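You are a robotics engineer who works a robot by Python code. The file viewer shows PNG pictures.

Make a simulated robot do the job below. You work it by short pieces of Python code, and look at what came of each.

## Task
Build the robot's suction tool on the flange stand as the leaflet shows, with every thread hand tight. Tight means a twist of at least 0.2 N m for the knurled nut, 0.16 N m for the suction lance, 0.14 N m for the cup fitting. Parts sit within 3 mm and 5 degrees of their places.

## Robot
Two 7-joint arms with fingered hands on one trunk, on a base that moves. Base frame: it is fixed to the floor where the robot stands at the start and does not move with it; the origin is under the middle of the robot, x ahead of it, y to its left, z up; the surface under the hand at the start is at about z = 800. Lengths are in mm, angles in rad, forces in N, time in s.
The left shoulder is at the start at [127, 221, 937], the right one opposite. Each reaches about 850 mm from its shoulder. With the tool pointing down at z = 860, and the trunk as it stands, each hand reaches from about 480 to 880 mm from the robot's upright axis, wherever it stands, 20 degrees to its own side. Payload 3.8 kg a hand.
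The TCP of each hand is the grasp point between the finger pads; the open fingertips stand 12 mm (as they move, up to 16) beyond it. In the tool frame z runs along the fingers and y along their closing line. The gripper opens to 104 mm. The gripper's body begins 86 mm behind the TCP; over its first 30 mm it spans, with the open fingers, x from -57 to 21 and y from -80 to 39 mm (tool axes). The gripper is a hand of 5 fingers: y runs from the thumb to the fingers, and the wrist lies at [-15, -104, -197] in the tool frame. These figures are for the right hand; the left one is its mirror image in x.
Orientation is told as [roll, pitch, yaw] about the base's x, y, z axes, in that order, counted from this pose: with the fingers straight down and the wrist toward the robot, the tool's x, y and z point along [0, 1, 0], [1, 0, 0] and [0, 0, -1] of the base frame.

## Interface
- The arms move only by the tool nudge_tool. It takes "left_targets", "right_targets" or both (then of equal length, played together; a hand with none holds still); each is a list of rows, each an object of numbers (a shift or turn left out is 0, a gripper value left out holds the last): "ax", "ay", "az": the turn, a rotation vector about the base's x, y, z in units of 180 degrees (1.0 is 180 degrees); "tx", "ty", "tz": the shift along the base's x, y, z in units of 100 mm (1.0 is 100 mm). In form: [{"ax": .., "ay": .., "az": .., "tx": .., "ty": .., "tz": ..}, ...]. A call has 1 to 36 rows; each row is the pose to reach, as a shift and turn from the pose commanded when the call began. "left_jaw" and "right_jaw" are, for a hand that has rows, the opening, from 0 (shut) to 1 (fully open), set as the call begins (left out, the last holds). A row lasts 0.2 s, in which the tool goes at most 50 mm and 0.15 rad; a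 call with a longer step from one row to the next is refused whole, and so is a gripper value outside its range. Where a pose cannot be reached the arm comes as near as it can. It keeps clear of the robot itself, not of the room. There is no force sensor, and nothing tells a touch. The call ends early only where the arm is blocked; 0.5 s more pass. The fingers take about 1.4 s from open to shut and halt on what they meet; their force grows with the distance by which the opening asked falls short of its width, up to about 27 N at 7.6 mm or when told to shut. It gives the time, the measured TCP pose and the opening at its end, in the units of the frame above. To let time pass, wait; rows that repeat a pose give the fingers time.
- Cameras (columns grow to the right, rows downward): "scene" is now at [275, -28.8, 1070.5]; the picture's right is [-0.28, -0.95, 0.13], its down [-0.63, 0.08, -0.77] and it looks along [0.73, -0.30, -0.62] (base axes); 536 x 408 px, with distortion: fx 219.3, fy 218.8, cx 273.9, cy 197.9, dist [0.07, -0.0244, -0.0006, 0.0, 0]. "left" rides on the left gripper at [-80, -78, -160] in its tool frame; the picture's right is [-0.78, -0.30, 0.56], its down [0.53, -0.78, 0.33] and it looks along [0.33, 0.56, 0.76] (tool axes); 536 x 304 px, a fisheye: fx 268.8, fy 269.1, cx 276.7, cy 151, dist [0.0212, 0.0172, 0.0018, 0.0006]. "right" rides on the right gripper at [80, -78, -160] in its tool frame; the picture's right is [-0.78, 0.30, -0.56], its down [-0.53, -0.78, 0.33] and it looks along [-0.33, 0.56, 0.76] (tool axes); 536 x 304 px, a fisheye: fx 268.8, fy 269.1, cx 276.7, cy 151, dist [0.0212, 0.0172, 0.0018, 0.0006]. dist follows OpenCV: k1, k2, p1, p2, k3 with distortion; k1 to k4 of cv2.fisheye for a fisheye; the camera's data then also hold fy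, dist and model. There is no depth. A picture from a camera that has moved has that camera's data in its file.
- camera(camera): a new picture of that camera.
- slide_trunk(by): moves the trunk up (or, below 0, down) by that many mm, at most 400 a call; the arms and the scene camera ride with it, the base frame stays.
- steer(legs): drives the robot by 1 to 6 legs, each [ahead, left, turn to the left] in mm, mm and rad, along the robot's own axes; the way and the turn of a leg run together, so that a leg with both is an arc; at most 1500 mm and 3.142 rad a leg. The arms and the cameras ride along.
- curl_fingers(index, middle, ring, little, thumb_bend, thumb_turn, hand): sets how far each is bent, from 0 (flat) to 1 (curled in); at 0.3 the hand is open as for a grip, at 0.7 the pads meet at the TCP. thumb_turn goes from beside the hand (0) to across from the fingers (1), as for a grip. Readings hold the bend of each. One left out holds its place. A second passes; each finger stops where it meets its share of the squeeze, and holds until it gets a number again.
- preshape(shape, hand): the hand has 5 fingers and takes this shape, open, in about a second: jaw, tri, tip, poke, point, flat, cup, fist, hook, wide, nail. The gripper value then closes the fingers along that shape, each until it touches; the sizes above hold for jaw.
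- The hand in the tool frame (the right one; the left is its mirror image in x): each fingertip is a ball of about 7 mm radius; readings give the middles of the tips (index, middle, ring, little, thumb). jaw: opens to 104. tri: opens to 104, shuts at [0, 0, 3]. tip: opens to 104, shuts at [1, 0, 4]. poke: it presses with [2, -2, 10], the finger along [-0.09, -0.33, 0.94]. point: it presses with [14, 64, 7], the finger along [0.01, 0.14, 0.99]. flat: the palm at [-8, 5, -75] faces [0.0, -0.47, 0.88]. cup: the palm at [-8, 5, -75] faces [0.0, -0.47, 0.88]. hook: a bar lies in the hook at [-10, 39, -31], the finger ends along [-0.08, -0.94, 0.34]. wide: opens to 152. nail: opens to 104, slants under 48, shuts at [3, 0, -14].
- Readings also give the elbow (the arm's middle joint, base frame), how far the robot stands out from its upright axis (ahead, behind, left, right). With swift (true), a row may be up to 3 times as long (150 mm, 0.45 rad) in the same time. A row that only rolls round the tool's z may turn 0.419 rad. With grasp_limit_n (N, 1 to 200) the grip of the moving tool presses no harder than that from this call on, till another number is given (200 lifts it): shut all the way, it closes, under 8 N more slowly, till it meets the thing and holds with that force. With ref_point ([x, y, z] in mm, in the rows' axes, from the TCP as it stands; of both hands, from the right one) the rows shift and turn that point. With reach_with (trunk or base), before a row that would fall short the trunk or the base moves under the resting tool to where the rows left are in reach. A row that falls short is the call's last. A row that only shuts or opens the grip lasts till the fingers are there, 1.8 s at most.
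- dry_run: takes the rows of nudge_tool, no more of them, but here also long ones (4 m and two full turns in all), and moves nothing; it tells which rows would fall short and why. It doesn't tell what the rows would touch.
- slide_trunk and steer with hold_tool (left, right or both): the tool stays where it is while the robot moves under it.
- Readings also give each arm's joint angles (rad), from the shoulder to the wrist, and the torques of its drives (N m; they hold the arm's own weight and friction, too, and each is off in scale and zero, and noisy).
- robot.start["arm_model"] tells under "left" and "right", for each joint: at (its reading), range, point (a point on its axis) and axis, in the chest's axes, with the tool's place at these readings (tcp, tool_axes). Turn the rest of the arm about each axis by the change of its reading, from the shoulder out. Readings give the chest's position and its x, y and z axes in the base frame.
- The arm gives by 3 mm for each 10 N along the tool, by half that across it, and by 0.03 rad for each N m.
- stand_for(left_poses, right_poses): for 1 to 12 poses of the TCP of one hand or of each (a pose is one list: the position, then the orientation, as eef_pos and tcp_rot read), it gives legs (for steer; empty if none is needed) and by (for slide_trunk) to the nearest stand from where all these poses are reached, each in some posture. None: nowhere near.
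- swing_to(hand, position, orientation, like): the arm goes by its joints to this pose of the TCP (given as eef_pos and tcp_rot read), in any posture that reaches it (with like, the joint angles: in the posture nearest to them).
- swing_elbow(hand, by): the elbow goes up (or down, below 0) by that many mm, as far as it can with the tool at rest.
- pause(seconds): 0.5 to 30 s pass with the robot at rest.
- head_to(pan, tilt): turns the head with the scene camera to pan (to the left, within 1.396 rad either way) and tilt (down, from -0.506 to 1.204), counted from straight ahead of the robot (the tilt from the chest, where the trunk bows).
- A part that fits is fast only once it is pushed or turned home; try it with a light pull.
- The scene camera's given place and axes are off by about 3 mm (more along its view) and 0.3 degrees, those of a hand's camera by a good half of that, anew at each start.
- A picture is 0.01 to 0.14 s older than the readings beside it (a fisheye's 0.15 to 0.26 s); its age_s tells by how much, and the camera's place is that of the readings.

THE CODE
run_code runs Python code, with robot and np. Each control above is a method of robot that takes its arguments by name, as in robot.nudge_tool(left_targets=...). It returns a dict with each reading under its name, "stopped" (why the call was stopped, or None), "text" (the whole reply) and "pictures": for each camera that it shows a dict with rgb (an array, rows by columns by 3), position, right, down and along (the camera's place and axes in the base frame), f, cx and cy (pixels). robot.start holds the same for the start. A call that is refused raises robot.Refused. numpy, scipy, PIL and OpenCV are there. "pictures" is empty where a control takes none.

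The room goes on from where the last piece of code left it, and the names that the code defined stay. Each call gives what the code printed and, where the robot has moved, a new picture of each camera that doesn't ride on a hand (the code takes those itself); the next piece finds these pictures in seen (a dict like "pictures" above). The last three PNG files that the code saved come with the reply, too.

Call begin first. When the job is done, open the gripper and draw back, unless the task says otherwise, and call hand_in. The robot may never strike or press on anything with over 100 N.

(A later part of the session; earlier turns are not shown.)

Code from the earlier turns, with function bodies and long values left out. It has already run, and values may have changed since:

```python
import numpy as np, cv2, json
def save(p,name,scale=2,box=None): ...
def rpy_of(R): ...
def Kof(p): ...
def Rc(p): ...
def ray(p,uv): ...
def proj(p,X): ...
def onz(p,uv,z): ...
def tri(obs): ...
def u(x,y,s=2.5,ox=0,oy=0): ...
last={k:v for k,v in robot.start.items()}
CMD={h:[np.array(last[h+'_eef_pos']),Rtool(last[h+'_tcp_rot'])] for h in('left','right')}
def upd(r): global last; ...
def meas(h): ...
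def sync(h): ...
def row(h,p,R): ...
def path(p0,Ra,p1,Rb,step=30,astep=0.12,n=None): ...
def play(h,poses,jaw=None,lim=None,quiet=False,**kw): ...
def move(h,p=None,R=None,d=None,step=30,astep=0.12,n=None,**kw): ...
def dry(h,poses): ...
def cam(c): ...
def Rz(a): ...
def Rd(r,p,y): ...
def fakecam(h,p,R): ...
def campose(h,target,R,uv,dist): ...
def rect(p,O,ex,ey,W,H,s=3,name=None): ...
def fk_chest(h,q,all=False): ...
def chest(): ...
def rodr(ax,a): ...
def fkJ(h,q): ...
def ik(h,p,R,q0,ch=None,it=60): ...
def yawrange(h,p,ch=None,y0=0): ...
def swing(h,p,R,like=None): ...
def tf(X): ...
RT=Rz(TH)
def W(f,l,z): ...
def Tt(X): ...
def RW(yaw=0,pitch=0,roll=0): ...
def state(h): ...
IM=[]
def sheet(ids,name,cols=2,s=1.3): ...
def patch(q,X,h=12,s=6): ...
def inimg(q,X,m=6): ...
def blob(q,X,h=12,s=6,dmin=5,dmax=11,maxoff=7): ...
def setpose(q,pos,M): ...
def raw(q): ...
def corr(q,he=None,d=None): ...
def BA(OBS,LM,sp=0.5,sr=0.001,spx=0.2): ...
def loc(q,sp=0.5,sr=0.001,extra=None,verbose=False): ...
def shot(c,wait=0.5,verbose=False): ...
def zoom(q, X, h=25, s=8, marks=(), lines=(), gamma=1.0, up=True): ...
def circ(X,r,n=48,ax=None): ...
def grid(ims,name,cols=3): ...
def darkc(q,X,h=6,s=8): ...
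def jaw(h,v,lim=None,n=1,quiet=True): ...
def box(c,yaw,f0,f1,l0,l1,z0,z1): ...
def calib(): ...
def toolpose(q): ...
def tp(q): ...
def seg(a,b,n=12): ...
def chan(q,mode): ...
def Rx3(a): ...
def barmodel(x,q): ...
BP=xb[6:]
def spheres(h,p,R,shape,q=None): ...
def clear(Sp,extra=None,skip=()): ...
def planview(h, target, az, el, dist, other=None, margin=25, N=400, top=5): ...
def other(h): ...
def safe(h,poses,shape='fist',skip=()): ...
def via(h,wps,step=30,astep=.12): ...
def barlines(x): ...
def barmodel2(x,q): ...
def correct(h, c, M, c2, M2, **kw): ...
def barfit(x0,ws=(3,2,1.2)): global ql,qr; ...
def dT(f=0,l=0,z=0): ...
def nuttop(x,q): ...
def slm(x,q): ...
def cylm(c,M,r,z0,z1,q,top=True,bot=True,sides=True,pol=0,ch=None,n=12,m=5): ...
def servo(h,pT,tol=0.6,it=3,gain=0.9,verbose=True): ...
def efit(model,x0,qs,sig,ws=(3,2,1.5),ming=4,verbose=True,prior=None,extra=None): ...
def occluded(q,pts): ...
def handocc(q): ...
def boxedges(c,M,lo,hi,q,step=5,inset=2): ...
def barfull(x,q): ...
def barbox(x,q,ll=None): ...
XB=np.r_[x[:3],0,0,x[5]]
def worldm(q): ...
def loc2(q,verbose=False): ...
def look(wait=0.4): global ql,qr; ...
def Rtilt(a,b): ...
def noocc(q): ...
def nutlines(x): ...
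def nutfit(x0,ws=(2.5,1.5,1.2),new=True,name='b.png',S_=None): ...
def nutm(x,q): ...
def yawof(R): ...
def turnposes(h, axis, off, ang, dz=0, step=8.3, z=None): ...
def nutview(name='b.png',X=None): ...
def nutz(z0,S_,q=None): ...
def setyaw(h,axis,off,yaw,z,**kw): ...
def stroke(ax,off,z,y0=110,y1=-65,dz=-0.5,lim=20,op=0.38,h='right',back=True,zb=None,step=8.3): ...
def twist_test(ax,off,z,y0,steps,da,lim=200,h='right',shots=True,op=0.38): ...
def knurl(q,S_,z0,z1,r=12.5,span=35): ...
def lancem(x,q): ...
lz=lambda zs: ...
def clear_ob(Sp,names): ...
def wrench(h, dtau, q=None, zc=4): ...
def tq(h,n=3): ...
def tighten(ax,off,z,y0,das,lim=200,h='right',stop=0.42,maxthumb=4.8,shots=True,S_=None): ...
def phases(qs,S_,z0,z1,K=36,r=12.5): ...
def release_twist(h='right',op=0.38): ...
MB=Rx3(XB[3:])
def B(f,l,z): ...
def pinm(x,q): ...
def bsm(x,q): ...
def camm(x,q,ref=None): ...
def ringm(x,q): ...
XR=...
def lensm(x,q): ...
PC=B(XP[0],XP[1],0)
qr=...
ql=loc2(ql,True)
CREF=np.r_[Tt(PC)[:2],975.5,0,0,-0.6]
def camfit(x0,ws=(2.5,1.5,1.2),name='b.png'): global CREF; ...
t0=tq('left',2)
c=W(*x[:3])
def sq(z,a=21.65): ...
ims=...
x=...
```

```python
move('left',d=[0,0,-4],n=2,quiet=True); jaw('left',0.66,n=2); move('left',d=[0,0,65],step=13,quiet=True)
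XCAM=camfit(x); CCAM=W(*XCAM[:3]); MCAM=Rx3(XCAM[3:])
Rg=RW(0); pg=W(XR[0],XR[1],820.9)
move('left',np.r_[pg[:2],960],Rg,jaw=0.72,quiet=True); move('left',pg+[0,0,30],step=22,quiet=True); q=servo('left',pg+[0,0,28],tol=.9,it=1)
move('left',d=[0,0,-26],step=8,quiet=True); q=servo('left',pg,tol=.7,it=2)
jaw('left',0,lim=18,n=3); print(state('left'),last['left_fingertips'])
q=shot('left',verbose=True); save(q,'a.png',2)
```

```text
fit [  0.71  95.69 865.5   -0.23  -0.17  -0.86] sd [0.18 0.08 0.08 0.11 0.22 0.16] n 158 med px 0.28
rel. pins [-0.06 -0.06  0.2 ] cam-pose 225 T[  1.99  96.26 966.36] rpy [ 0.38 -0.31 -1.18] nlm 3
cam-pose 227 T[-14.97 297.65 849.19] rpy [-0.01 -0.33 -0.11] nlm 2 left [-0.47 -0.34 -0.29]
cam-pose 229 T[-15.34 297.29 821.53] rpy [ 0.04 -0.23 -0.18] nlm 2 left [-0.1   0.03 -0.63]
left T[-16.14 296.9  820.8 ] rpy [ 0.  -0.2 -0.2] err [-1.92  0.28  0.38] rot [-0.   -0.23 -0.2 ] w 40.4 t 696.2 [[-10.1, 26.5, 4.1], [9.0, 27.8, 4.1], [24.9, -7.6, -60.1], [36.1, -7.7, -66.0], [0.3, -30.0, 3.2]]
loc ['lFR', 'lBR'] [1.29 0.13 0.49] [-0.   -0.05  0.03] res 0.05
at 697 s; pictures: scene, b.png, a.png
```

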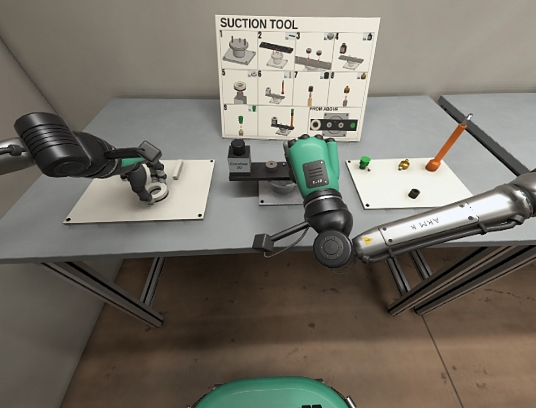

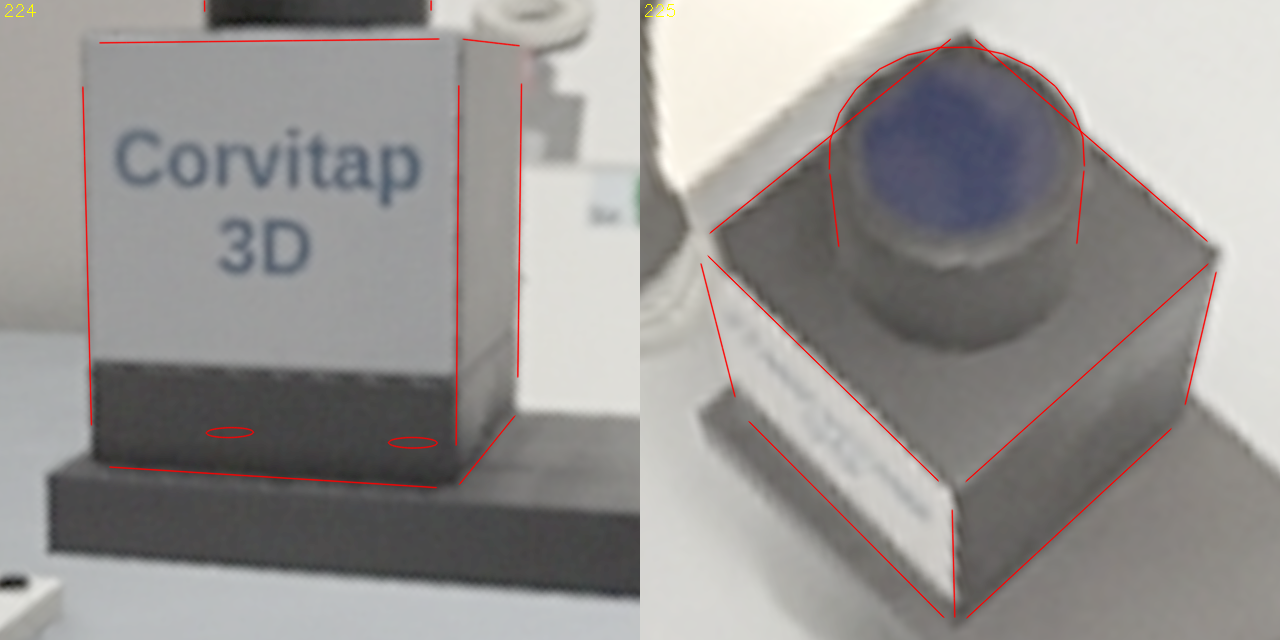

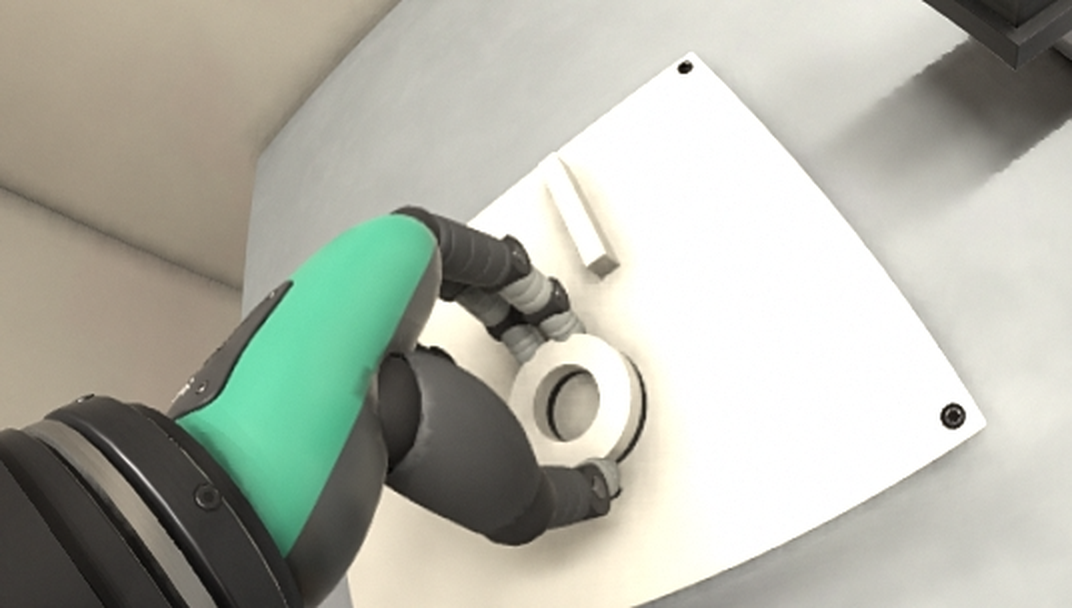

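```python
move('left',d=[0,0,20],step=7,quiet=True); move('left',d=[0,0,130],step=22,quiet=True)
move('left',np.r_[CCAM[:2],970],step=22,quiet=True); move('left',np.r_[CCAM[:2],957],step=7)
def camstatic(q):
    global CREF; CREF=XCAM; return camm(np.r_[XCAM[:2],866.3,0,0,XCAM[5]],q)[:-3]
EXTRA=[camstatic]
RH=13.6
def ringm2(x,q):
    c=W(*x[:3]); M=Rtilt(x[3],x[4]); T=lambda p:c+p@M.T
    if q['cam']=='right': return cylm(c,M,26.4,0,RH,q,top=False,n=24,m=5)+cylm(c,M,26.4,RH,RH,q,top=False,sides=False,n=24)
    return [(T(circ([0,0,RH],26.4,50)),0,None),(T(circ([0,0,RH],14.1,36)),0,None)]+cylm(c,M,26.4,0,RH,q,top=False,sides=False,n=20)
def lensm2(x,q): return cylm(W(x[0],x[1],0),RT,13.7,917,932,q,top=False,bot=False,m=8)
def ringfit(x0,ws=(3,2,1.2),name='b.png'):
    look(); x=efit(ringm2,x0,[ql,qr],[3,3,3,3,3],ws=ws); c=W(*x[:3]); M=Rtilt(*x[3:])
    print('rel. lens',RT.T@(c-CCAM),tp(ql))
    L_=[c+circ([0,0,z],r)@M.T for z,r in[(0,26.4),(RH,26.4),(RH,14.1)]]+[(c+circ([0,0,0],14.1)@M.T,(0,255,0)),(circ(np.r_[CCAM[:2],936],13.7),(0,0,255))]
    grid([zoom(q,c,40,8,gamma=.8,lines=L_) for q in(qr,ql)],name,2); return x
x=ringfit([XCAM[0]-.5,XCAM[1],944.3,0,0]); print(efit(lensm2,XCAM[:2],[noocc(qr),noocc(IM[224]),noocc(IM[225])],[1,1],ws=(2,1.2)))
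```

```text
left T[  1.2   96.25 960.  ] rpy [-0.1 -0.2 -0.1] err [0.49 0.56 3.  ] rot [-0.06 -0.23 -0.09] w 40.2 t 703.0
fit [ -0.17  95.   945.53  -0.28  -0.04] sd [0.07 0.06 0.11 0.17 0.28] n 112 med px 0.25
rel. lens [-0.89 -0.69 80.03] cam-pose 232 T[  0.5   96.21 958.51] rpy [-0.01 -0.19 -0.19] nlm 2
fit [-0.28 95.61] sd [0.16 0.07] n 43 med px 0.08
[-0.28 95.61]
at 703 s; pictures: scene, b.png
```

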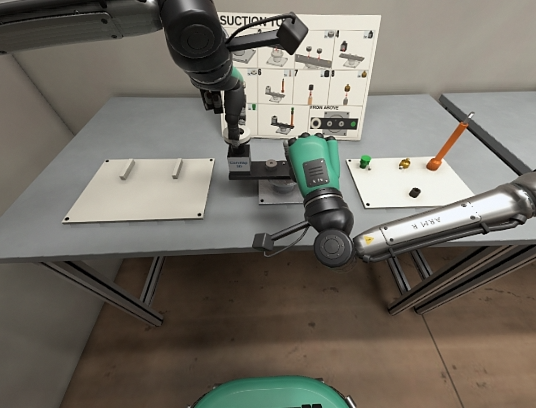

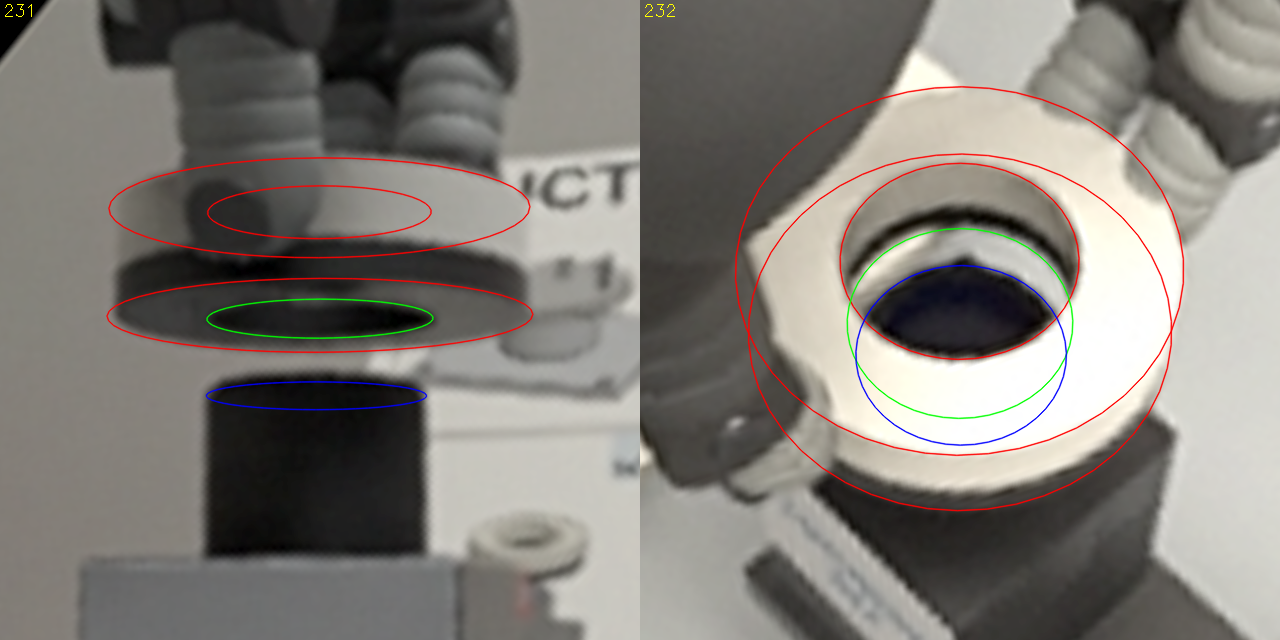

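```python
CCAM=W(0.1,95.6,865.5)
def ringm2(x,q):
    c=W(*x[:3]); M=Rtilt(x[3],x[4]); T=lambda p:c+p@M.T
    if q['cam']=='right': return cylm(c,M,25.7,0,RH,q,top=False,n=24,m=5)+cylm(c,M,25.7,RH,RH,q,top=False,sides=False,n=24)
    return [(T(circ([0,0,RH],26.1,50)),0,None),(T(circ([0,0,RH],14.1,36)),0,None)]+cylm(c,M,25.7,0,RH,q,top=False,sides=False,n=20)
move('left',d=(CCAM-W(*x[:3]))*[1,1,0]+[0,0,939.5-x[2]],n=3,quiet=True); x=ringfit([0.1,95.6,939.5,0,0])
for k in range(3):
    e=(CCAM-W(*x[:3]))*[1,1,0]
    if np.linalg.norm(e)<0.5: break
    move('left',d=e*.9,n=1,quiet=True); x=ringfit(x)
t0=tq('left',2)
move('left',d=[0,0,-7],n=6,quiet=True); x=ringfit(x-[0,0,6.5,0,0]); print(wrench('left',tq('left',2)-t0))
```

```text
fit [ -0.34  95.75 939.57   0.32  -0.37] sd [0.07 0.05 0.09 0.17 0.26] n 112 med px 0.2
rel. lens [-0.44  0.15 74.07] cam-pose 234 T[  0.44  97.11 952.14] rpy [-0.   -0.21 -0.19] nlm 2
fit [  0.31  95.56 933.18   0.51  -0.93] sd [0.07 0.06 0.09 0.17 0.27] n 112 med px 0.22
rel. lens [ 0.21 -0.04 67.68] cam-pose 236 T[  0.98  97.02 945.56] rpy [-0.02 -0.21 -0.17] nlm 2
[ 0.21 -0.34 -0.1  -0.34  0.21  0.1  -0.01]
at 708 s; pictures: scene, b.png
```

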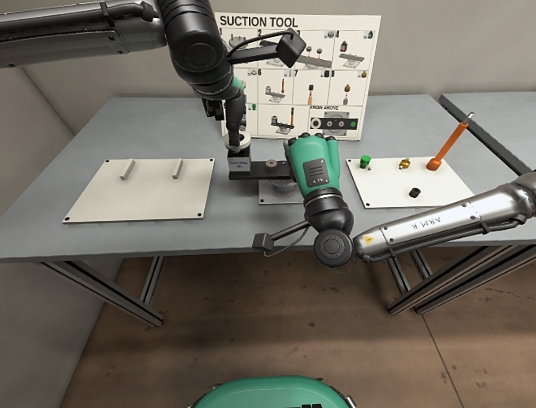

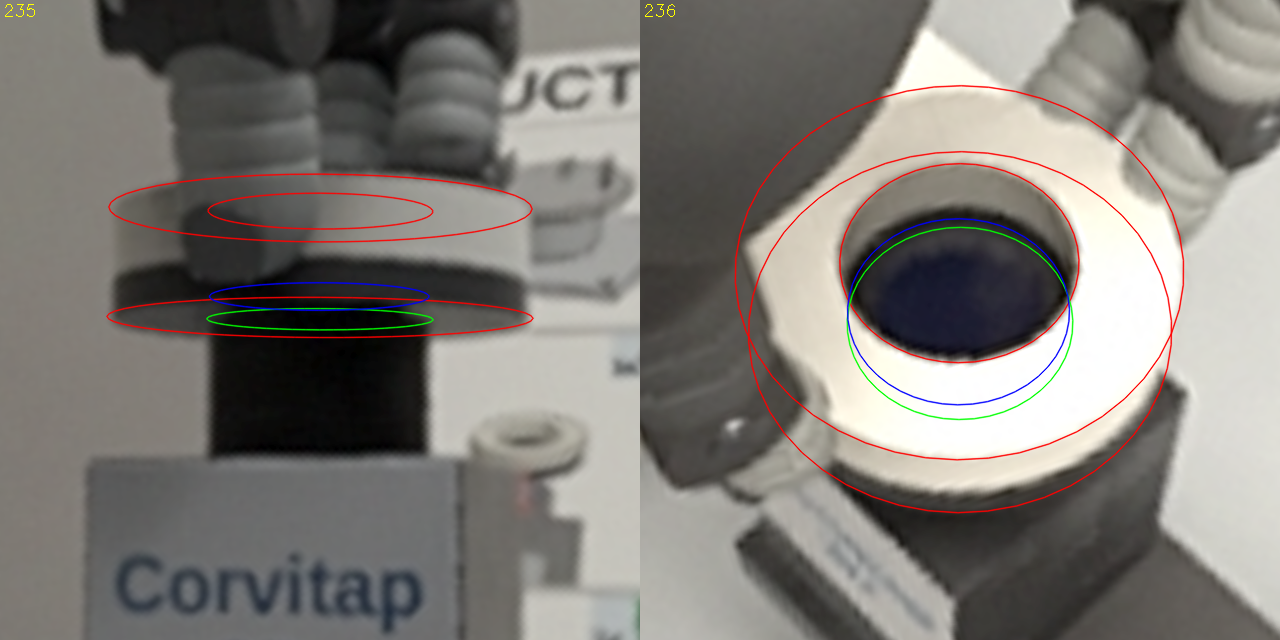

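```python
for dz in(-5,-5,-4,-2.5,-2.5,-2.5,-2.5,-2.5):
    zp=x[2]; move('left',d=[0,0,dz],n=4,quiet=True,jaw=0,lim=200); w=wrench('left',tq('left',2)-t0)
    x=ringfit(np.r_[0.1,95.6,max(915.5,zp+dz*(1 if w[5]<2 else .4)),0,0]); print(w,CMD['left'][0][2])
    if w[5]>10: break
```

```text
fit [  0.66  95.1  927.73   1.68  -0.82] sd [0.06 0.06 0.08 0.16 0.24] n 112 med px 0.2
rel. lens [ 0.56 -0.5  62.23] cam-pose 238 T[  0.7   96.02 940.08] rpy [ 0.06 -0.22 -0.2 ] nlm 2
[-2.09 -1.67 -1.27 -1.67 -2.09  1.26  0.02] 938.9739951528244
fit [  0.41  95.36 922.97   1.04  -0.33] sd [0.06 0.05 0.08 0.16 0.22] n 116 med px 0.19
rel. lens [ 0.31 -0.24 57.47] cam-pose 240 T[  0.54  96.6  935.52] rpy [-0.03 -0.21 -0.19] nlm 2
[-1.69 -1.33 -1.6  -1.33 -1.69  1.59  0.03] 933.9739951528244
fit [  0.2   95.04 917.73   0.86   0.12] sd [0.09 0.06 0.09 0.17 0.29] n 98 med px 0.25
rel. lens [ 0.1  -0.56 52.23] cam-pose 242 T[  0.33  96.32 931.1 ] rpy [-0.02 -0.13 -0.16] nlm 3
[-1.33 -1.56 -0.92 -1.56 -1.33  0.91 -0.01] 929.9739951528244
fit [  1.25  95.76 917.1    1.14  -4.08] sd [0.1  0.08 0.12 0.2  0.34] n 88 med px 0.31
rel. lens [ 1.15  0.16 51.6 ] cam-pose 244 T[  0.23  96.95 929.17] rpy [-0.1  -0.02 -0.2 ] nlm 3
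[-1.32 -0.85 -1.13 -0.85 -1.32  1.13 -0.04] 927.4739951528244
fit [  1.6   95.82 917.06   0.16  -4.71] sd [0.11 0.08 0.11 0.19 0.3 ] n 100 med px 0.46
rel. lens [ 1.5   0.22 51.56] cam-pose 246 T[  1.06  97.3  928.03] rpy [-0.11 -0.19 -0.02] nlm 3
[-1.75 -1.55 -4.79 -1.55 -1.77  4.78  0.04] 924.9739951528244
fit [  0.68  95.63 915.45  -0.31   0.21] sd [0.09 0.06 0.09 0.17 0.32] n 103 med px 0.29
rel. lens [ 0.58  0.03 49.95] cam-pose 248 T[  1.06  97.43 927.74] rpy [-0.19 -0.05 -0.08] nlm 2
[-0.33 -2.94 -8.68 -2.92 -0.37  8.68 -0.04] 922.4739951528244
fit [  0.69  95.58 915.38  -0.24  -0.35] sd [0.08 0.06 0.09 0.15 0.26] n 101 med px 0.23
rel. lens [ 0.59 -0.02 49.88] cam-pose 250 T[  0.64  97.46 927.44] rpy [-0.23 -0.27 -0.09] nlm 3
[ -2.56  -2.84 -11.79  -2.8   -2.64  11.79  -0.05] 919.9739951528244
at 723 s; pictures: scene, b.png
```

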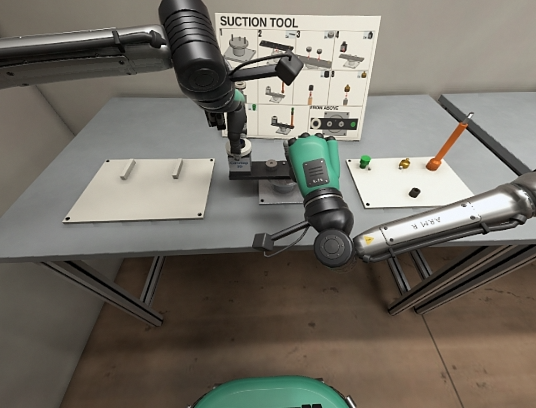

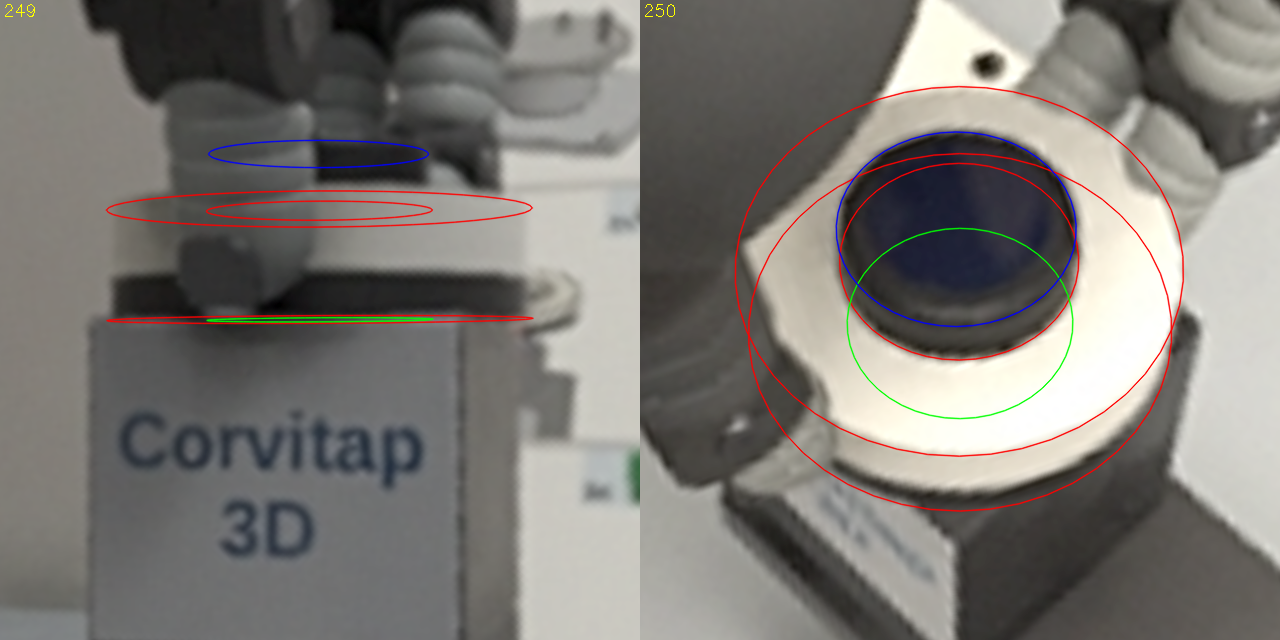

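```python
move('left',d=[0,0,927.5-CMD['left'][0][2]],step=3,quiet=True); x=ringfit(x); print(wrench('left',tq('left',2)-t0))
move('left',d=[0,0,2.5],n=2,quiet=True); x=ringfit(x+[0,0,.3,0,0]); print(wrench('left',tq('left',2)-t0),CMD['left'][0][2])
```

```text
fit [  0.72  95.63 915.52  -0.56  -0.49] sd [0.08 0.06 0.09 0.16 0.27] n 108 med px 0.3
rel. lens [ 0.62  0.03 50.02] cam-pose 252 T[  0.69  97.91 928.29] rpy [-0.09  0.05 -0.13] nlm 3
[-2.72 -2.01 -2.02 -2.01 -2.72  2.01 -0.06]
fit [  0.28  94.68 915.89   1.1   -0.65] sd [0.08 0.08 0.1  0.17 0.28] n 104 med px 0.34
rel. lens [ 0.18 -0.92 50.39] cam-pose 254 T[  0.54  97.37 929.14] rpy [-0.09 -0.14 -0.12] nlm 3
[-1.88 -1.02  1.99 -1.02 -1.87 -1.99 -0.02] 930.0
at 727 s; pictures: scene, b.png
```

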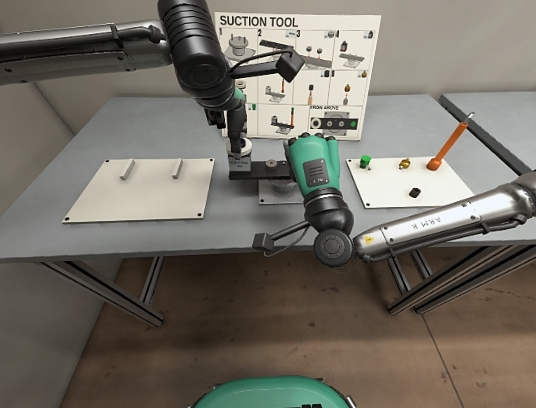

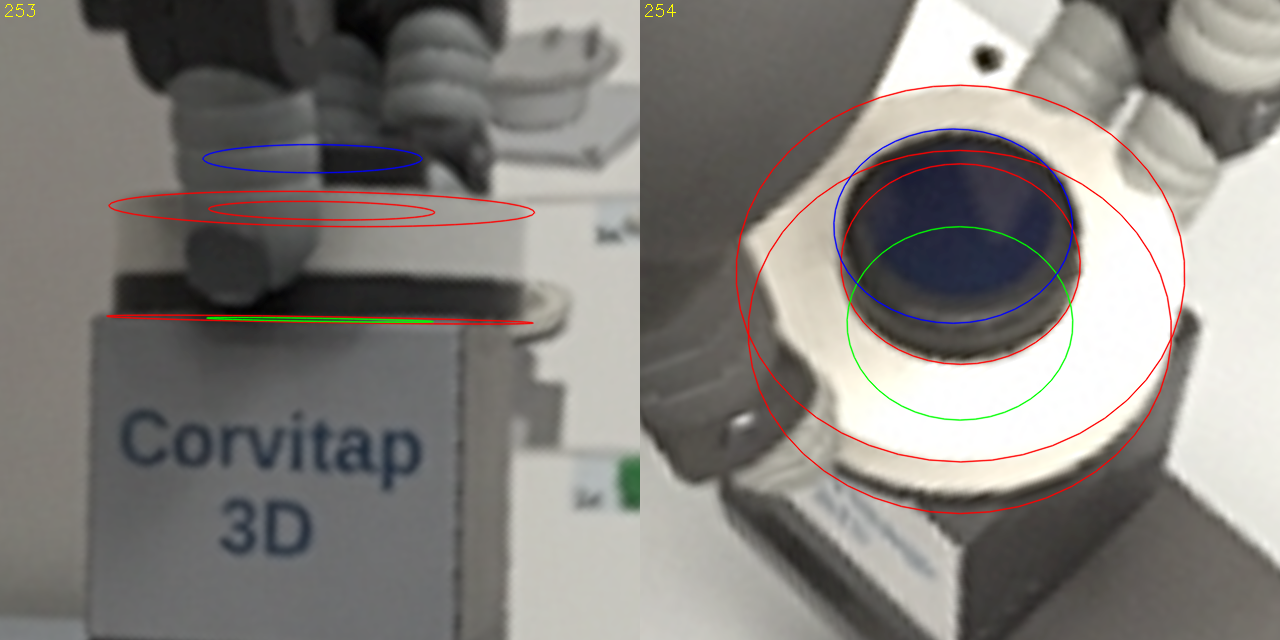

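```python
def camfit2():
    global CREF; CREF=np.r_[XCAM[:2],866.3,0,0,XCAM[5]]
    return efit(lambda x,q:camm(x,q)[:-3],CREF,[ql,qr],[2,2,2,3,3,3],ws=(2.5,1.5,1.2))
EXTRA=[]
ql=loc2(ql);qr=loc2(qr); camfit2()
ims=[zoom(qr,PC+[0,0,38],(35,45),6,gamma=.7)]
for k in range(2):
    move('left',d=dT(.5,.5,2),n=2,quiet=True); x=ringfit(x+[0,0,.6,0,0]); print(wrench('left',tq('left',2)-t0),CMD['left'][0][2]); camfit2()
    ims.append(zoom(qr,PC+[0,0,38],(35,45),6,gamma=.7))
grid(ims,'a.png',3)
```

```text
fit [  0.11  95.18 867.44   0.98  -0.44   0.21] sd [0.09 0.06 0.07 0.14 0.15 0.15] n 116 med px 0.19
fit [  0.43  94.57 918.8    1.44   0.05] sd [0.08 0.08 0.11 0.2  0.29] n 100 med px 0.24
rel. lens [ 0.33 -1.03 53.3 ] cam-pose 256 T[  0.92  97.01 931.67] rpy [-0.05 -0.06 -0.11] nlm 3
[-0.53 -0.55  0.98 -0.55 -0.53 -0.98 -0.06] 932.0
fit [  0.59  95.7  866.86   0.84   0.37  -0.56] sd [0.09 0.08 0.11 0.16 0.16 0.15] n 84 med px 0.15
fit [  0.64  95.01 920.92   0.99  -0.2 ] sd [0.08 0.07 0.12 0.21 0.29] n 96 med px 0.21
rel. lens [ 0.54 -0.59 55.42] cam-pose 258 T[  1.29  96.86 933.88] rpy [-0.06  0.02 -0.06] nlm 3
[ 0.26 -0.13  0.97 -0.13  0.26 -0.97  0.03] 934.0
fit [  0.64  96.04 868.52   0.6    0.71  -1.25] sd [0.09 0.09 0.1  0.18 0.18 0.16] n 93 med px 0.21
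at 730 s; pictures: scene, b.png, a.png
```

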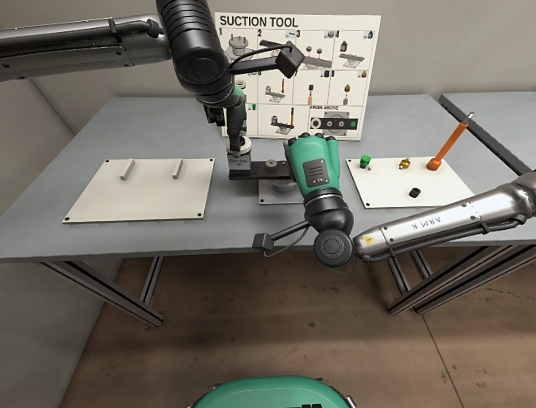

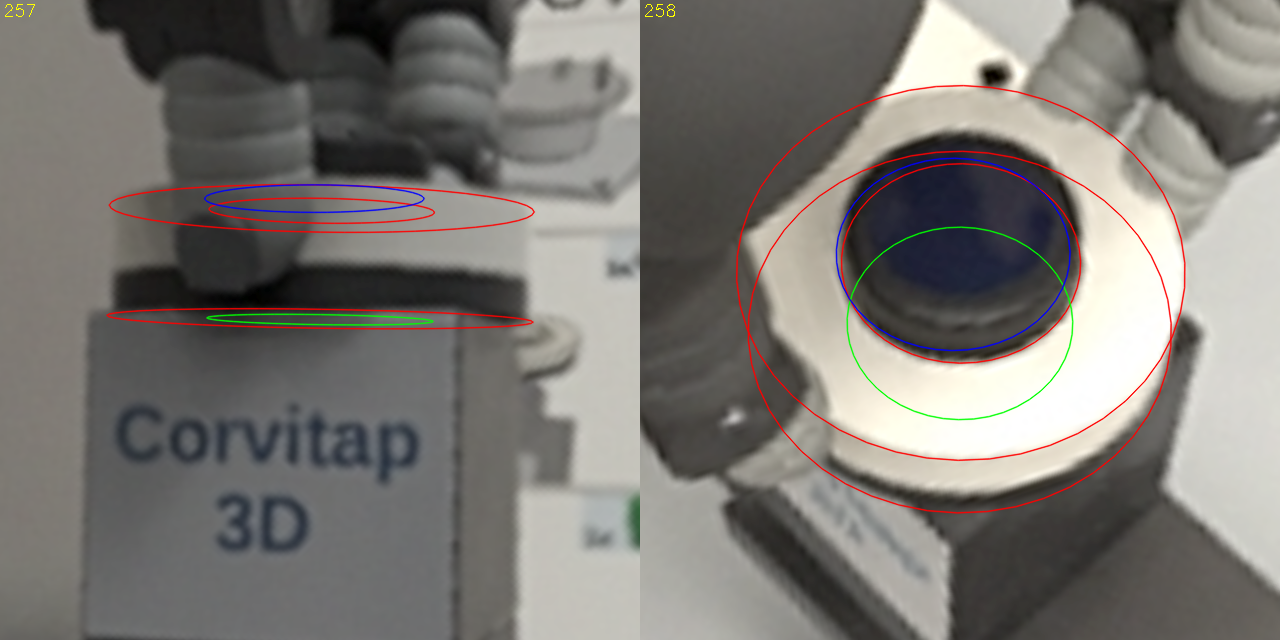

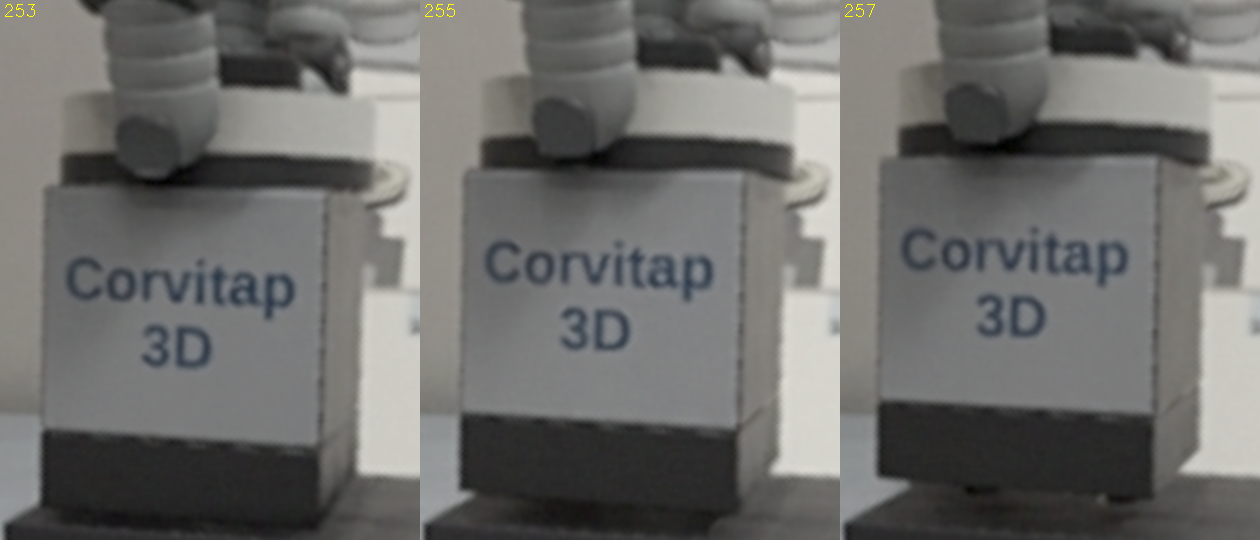

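```python
t0=tq('left',4)   # baseline with ring and camera hanging in the hand
def probe(h,t0,n=2):
    w=wrench(h,tq(h,n)-t0); q=loc2(shot(h,0)); p=Tt(toolpose(q)[0]); print('cmd',Tt(CMD[h][0]),'real',p,'F',w[:3]); return w,p
for dz in(-2,-1.5,-1.5,-1.5,-2,-3,-3,-3,-3):
    move('left',d=[0,0,dz],n=3,quiet=True); w,p=probe('left',t0)
    if w[5]>19: break
qr=loc2(shot('right',0)); grid([zoom(qr,PC+[0,0,38],(35,45),6,gamma=.7)],'a.png',1)
```

```text
cmd [  1.99  97.29 932.  ] real [  0.99  97.16 932.44] F [-0.68  0.04  0.52]
cmd [  1.99  97.29 930.5 ] real [  1.25  97.65 931.33] F [-0.18 -0.19  0.26]
cmd [  1.99  97.29 929.  ] real [  1.31  97.47 929.26] F [-0.12 -0.14 -0.11]
cmd [  1.99  97.29 927.5 ] real [  0.91  98.14 928.53] F [-0.4  -0.63 -2.3 ]
cmd [  1.99  97.29 925.5 ] real [  1.    97.61 927.97] F [ 0.57 -0.57 -4.36]
cmd [  1.99  97.29 922.5 ] real [  0.93  97.49 927.53] F [ 0.63 -1.19 -9.92]
cmd [  1.99  97.29 919.5 ] real [  0.91  97.3  927.22] F [  0.57  -1.54 -12.91]
cmd [  1.99  97.29 916.5 ] real [  0.94  97.5  926.75] F [  0.41  -2.31 -17.56]
cmd [  1.99  97.29 913.5 ] real [  0.92  97.48 926.54] F [  0.48  -2.16 -20.64]
at 744 s; pictures: scene, a.png
```

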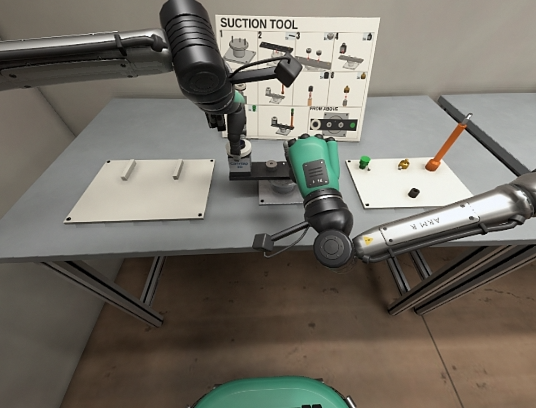

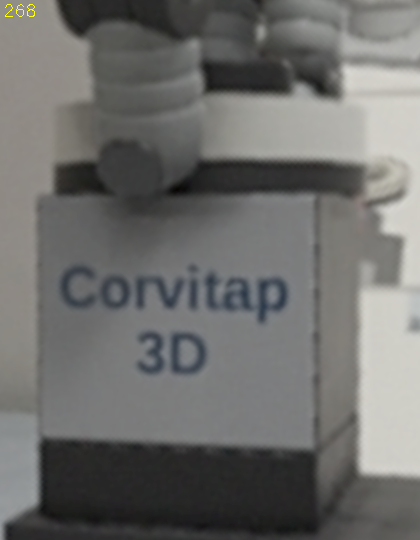

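```python
def gap(q):
    # height of the label's lower edge above the bar's front top edge, and its slope
    lab=lambda x,q:[(seg(PC+MB@[-22,18,x[0]+x[1]],PC+MB@[-22,-18,x[0]-x[1]],20),0,None)]
    bar=lambda x,q:[(seg(B(-BP[0],118,x[0]-BP[3]),B(-BP[0],70,x[0]-BP[3]),20),0,None)]
    b=efit(bar,[0],[noocc(q)],[3],ws=(3,1.2),verbose=False); a=efit(lab,[13+b[0],0],[noocc(q)],[5,1],ws=(4,2,1.2),verbose=False)
    return round(a[0]-b[0],2),round(a[1],2)
print([(i,gap(IM[i])) for i in(200,208,216,218,220,222,224,249,251,253,255,268)])
move('left',d=[0,0,927-CMD['left'][0][2]],step=3,quiet=True); w,p=probe('left',t0); print(gap(shot('right',0)))
for k in range(5):
    move('left',d=[0,0,1],n=1,quiet=True); w,p=probe('left',t0); g=gap(shot('right',0)); print(g)
    if w[2]>3 or g[0]>gap(IM[268])[0]+1: break
```

```text
[(200, (np.float64(14.44), np.float64(-0.12))), (208, (np.float64(12.87), np.float64(-0.12))), (216, (np.float64(12.85), np.float64(-0.14))), (218, (np.float64(12.86), np.float64(-0.1))), (220, (np.float64(12.85), np.float64(-0.14))), (222, (np.float64(12.83), np.float64(-0.28))), (224, (np.float64(12.87), np.float64(-0.07))), (249, (np.float64(12.67), np.float64(-0.09))), (251, (np.float64(12.68), np.float64(-0.09))), (253, (np.float64(13.71), np.float64(0.33))), (255, (np.float64(16.31), np.float64(0.31))), (268, (np.float64(12.74), np.float64(-0.09)))]
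cmd [  1.99  97.29 927.  ] real [  1.26  97.8  928.16] F [ 0.72 -0.57 -1.34]
(np.float64(12.99), np.float64(0.01))
cmd [  1.99  97.29 928.  ] real [  1.61  97.62 928.36] F [-0.14 -0.11 -0.13]
(np.float64(13.17), np.float64(0.09))
cmd [  1.99  97.29 929.  ] real [  1.48  98.51 930.24] F [-0.28 -0.08  0.3 ]
(np.float64(14.49), np.float64(0.03))
at 748 s; pictures: scene
```

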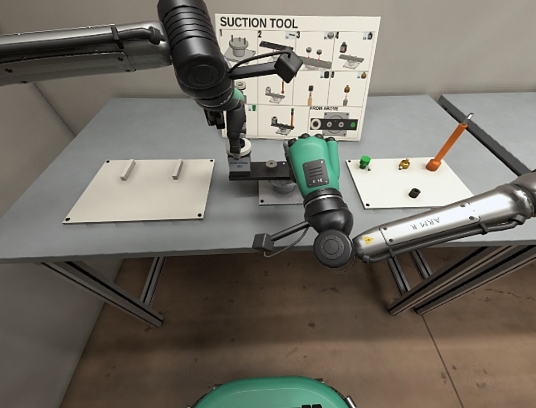

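```python
move('left',d=dT(0,0,926-CMD['left'][0][2]),n=3,quiet=True)
for dz in(-6,-6,-4,-3,-2):
    move('left',d=dT(0,0.3,dz),n=3,quiet=True); w,p=probe('left',t0); print(gap(shot('right',0)),last['left_fingertips'][4])
    if w[5]>29: break
move('left',d=dT(0,-1.2,926.3-CMD['left'][0][2]),step=3,quiet=True); w,p=probe('left',t0); print(gap(shot('right',0)))
for k in range(5):
    move('left',d=[0,0,1],n=1,quiet=True); w,p=probe('left',t0); g=gap(shot('right',0)); print(g)
    if w[2]>2.5 or g[0]>13.7: break
```

```text
cmd [  1.99  97.59 920.  ] real [  1.19  98.4  927.39] F [ -1.24  -1.31 -11.91]
(np.float64(12.86), np.float64(-0.09)) [1.2, -28.2, 3.2]
cmd [  1.99  97.89 914.  ] real [  1.14  98.27 926.42] F [ -1.07  -1.82 -19.23]
(np.float64(12.85), np.float64(-0.09)) [1.2, -28.2, 3.2]
cmd [  1.99  98.19 910.  ] real [  1.16  98.17 926.02] F [ -2.05  -2.06 -23.25]
(np.float64(12.98), np.float64(-0.11)) [1.2, -28.2, 3.2]
cmd [  1.99  98.49 907.  ] real [  1.54  98.27 924.95] F [  0.32  -2.08 -27.97]
(np.float64(12.79), np.float64(-0.12)) [0.4, -30.0, 3.1]
cmd [  1.99  98.79 905.  ] real [  1.58  98.44 924.51] F [ -0.39  -2.01 -30.43]
(np.float64(12.79), np.float64(-0.12)) [1.1, -30.2, 2.9]
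cmd [  1.99  97.59 926.3 ] real [  1.38  98.85 927.36] F [-1.31 -0.31 -0.52]
(np.float64(13.5), np.float64(-0.08))
cmd [  1.99  97.59 927.3 ] real [  1.14  98.59 928.37] F [-1.68 -0.21  0.34]
(np.float64(14.41), np.float64(0.06))
at 759 s; pictures: scene
```

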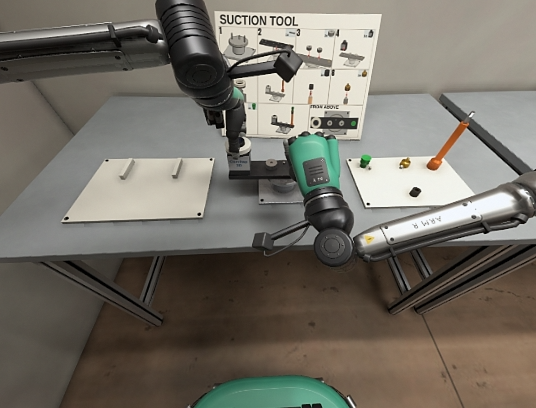

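```python
move('left',d=dT(0,-0.5,922-CMD['left'][0][2]),n=4,quiet=True); w,p=probe('left',t0)
move('left',d=[0,0,3],n=2,quiet=True); jaw('left',0.76,n=2); print(gap(shot('right')))
move('left',W(1.6,95.7,915),RW(-0.4),step=5,quiet=True); move('left',W(1.6,95.7,892),step=6,quiet=True); q=servo('left',W(0.9,95.6,892),tol=.7,it=2)
t0=tq('left',3); jaw('left',0,lim=20,n=3); print(last['left_fingertips']); w,p=probe('left',t0)
qr=loc2(shot('right',0)); print(gap(qr)); ql=IM[-2]
grid([zoom(q,PC+[0,0,38],(45,55),6,gamma=.7) for q in(qr,ql)],'a.png',2)
```

```text
cmd [  1.99  97.09 922.  ] real [  1.29  98.05 926.45] F [-0.37 -1.77 -6.2 ]
(np.float64(12.9), np.float64(-0.05))
cam-pose 293 T[  1.39  95.73 897.55] rpy [ 0.6  -0.97 -0.53] nlm 2 left [-0.49 -0.13 -5.55]
[[-8.6, 23.8, 4.7], [8.8, 23.9, 3.2], [24.2, -2.6, -61.7], [35.8, -6.6, -67.4], [0.3, -29.4, 3.2]]
cmd [  0.36  95.16 881.97] real [  2.01  96.25 895.09] F [-2.12  1.28  5.79]
(np.float64(12.65), np.float64(-0.19))
at 773 s; pictures: scene, a.png
```

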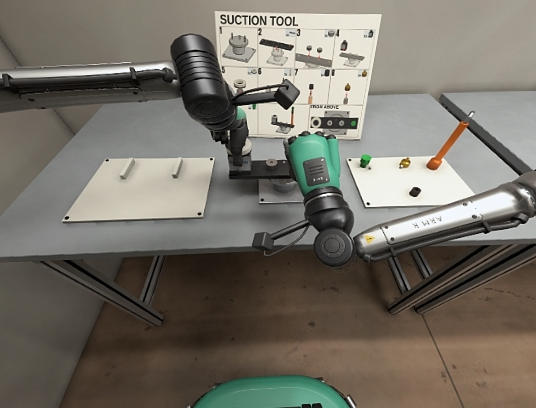

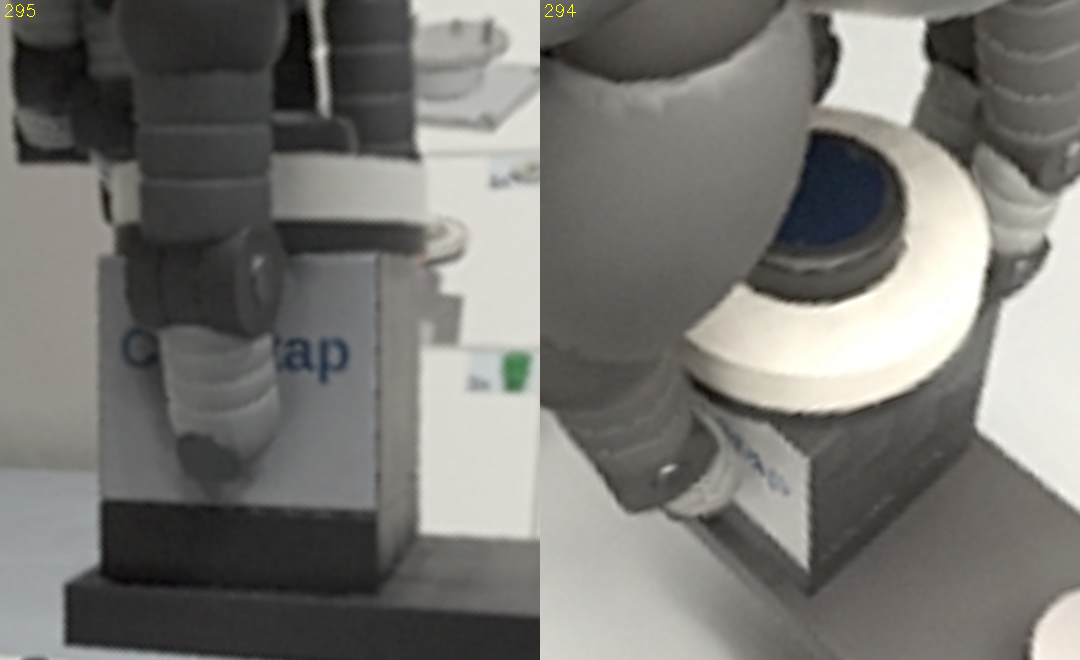

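```python
move('left',d=dT(1.5,0.8,894-CMD['left'][0][2]),step=3,quiet=True); t1=tq('left',3); print('unload',wrench('left',t1-t0)); t0=t1
w,p=probe('left',t0); print(gap(shot('right',0)))
for k in range(7):
    move('left',d=[0,0,1],n=1,quiet=True); w,p=probe('left',t0); g=gap(shot('right',0)); print(g)
    if CMD['left'][0][2]-p[2]>1.5 or g[0]>13.7: break
```

```text
unload [  0.2    3.76  22.79   3.71   0.25 -22.8    0.33]
cmd [  1.86  95.96 894.  ] real [  2.28  96.91 895.86] F [ 0.17 -0.19 -0.78]
(np.float64(13.09), np.float64(-0.16))
cmd [  1.86  95.96 895.  ] real [  2.36  96.67 895.94] F [-0.05 -0.12  1.37]
(np.float64(13.08), np.float64(-0.19))
cmd [  1.86  95.96 896.  ] real [  2.25  96.65 896.28] F [-0.12  1.58  4.08]
(np.float64(13.07), np.float64(-0.17))
cmd [  1.86  95.96 897.  ] real [  2.34  96.68 896.1 ] F [ 0.64 -0.17  4.33]
(np.float64(13.07), np.float64(-0.16))
cmd [  1.86  95.96 898.  ] real [  2.01  96.7  896.43] F [-1.04  0.75  5.74]
(np.float64(13.17), np.float64(-0.2))
at 779 s; pictures: scene
```

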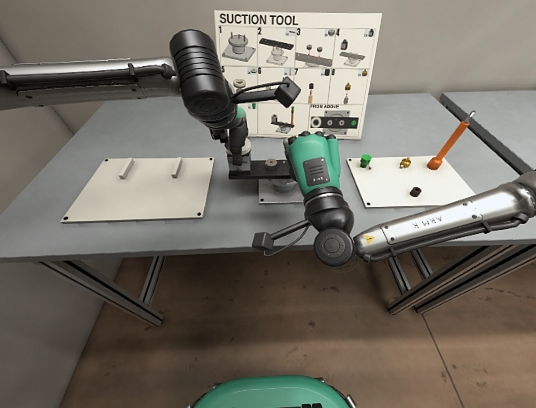

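```python
move('left',d=[0,0,1.2],n=1,quiet=True); w,p=probe('left',t0,3); print(w,gap(shot('right',0)))
```

```text
cmd [  1.86  95.96 899.2 ] real [  2.4   96.54 896.75] F [ 0.77 -0.08  9.89]
[ 0.77 -0.08  9.89 -0.07  0.77 -9.89 -0.04] (np.float64(13.16), np.float64(-0.18))
at 780 s; pictures: scene
```

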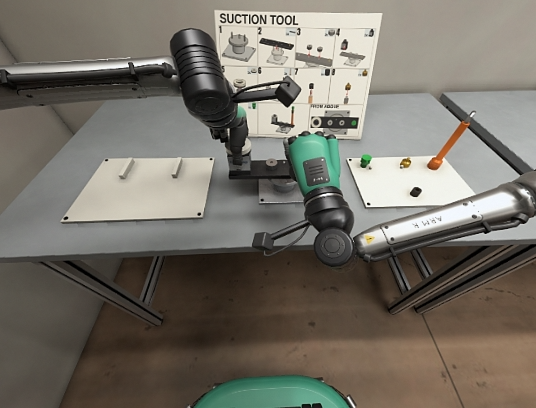

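```python
move('left',d=[0,0,887-CMD['left'][0][2]],step=3,quiet=True); w,p=probe('left',t0)
move('left',d=[0,0,895-CMD['left'][0][2]],step=3,quiet=True); jaw('left',0.76,n=2)
move('left',W(1.5,95.5,928),RW(-0.4),step=6,quiet=True); q=servo('left',W(0.6,95.6,928.3),tol=.6,it=2)
t0=tq('left',3); jaw('left',0,lim=12,n=3); w,p=probe('left',t0); print(gap(shot('right',0)))
ims=[]
for k in range(4):
    move('left',d=[0,0,1],n=1,quiet=True); w,p=probe('left',t0); qr=loc2(shot('right',0)); g=gap(qr); print(g); ims.append(zoom(qr,PC+[0,0,38],(35,45),5,gamma=.7))
    if w[2]>4 or g[0]>13.7: break
grid(ims,'a.png',4)
```

```text
cmd [  1.86  95.96 887.  ] real [  2.59  96.56 895.18] F [ 1.54 -1.27 -6.31]
cam-pose 310 T[  0.01  95.69 928.24] rpy [-0.09  0.08 -0.58] nlm 3 left [ 0.59 -0.09  0.06]
cmd [  2.01  95.44 927.7 ] real [  0.55  95.91 928.13] F [-0.95 -0.67  1.17]
(np.float64(12.97), np.float64(-0.11))
cmd [  2.01  95.44 928.7 ] real [  0.86  95.68 928.47] F [ 0.1  -2.21  3.23]
(np.float64(12.95), np.float64(-0.09))
cmd [  2.01  95.44 929.7 ] real [  0.28  94.45 930.37] F [ 0.1  -0.56  1.69]
(np.float64(14.98), np.float64(0.31))
at 794 s; pictures: scene, a.png
```

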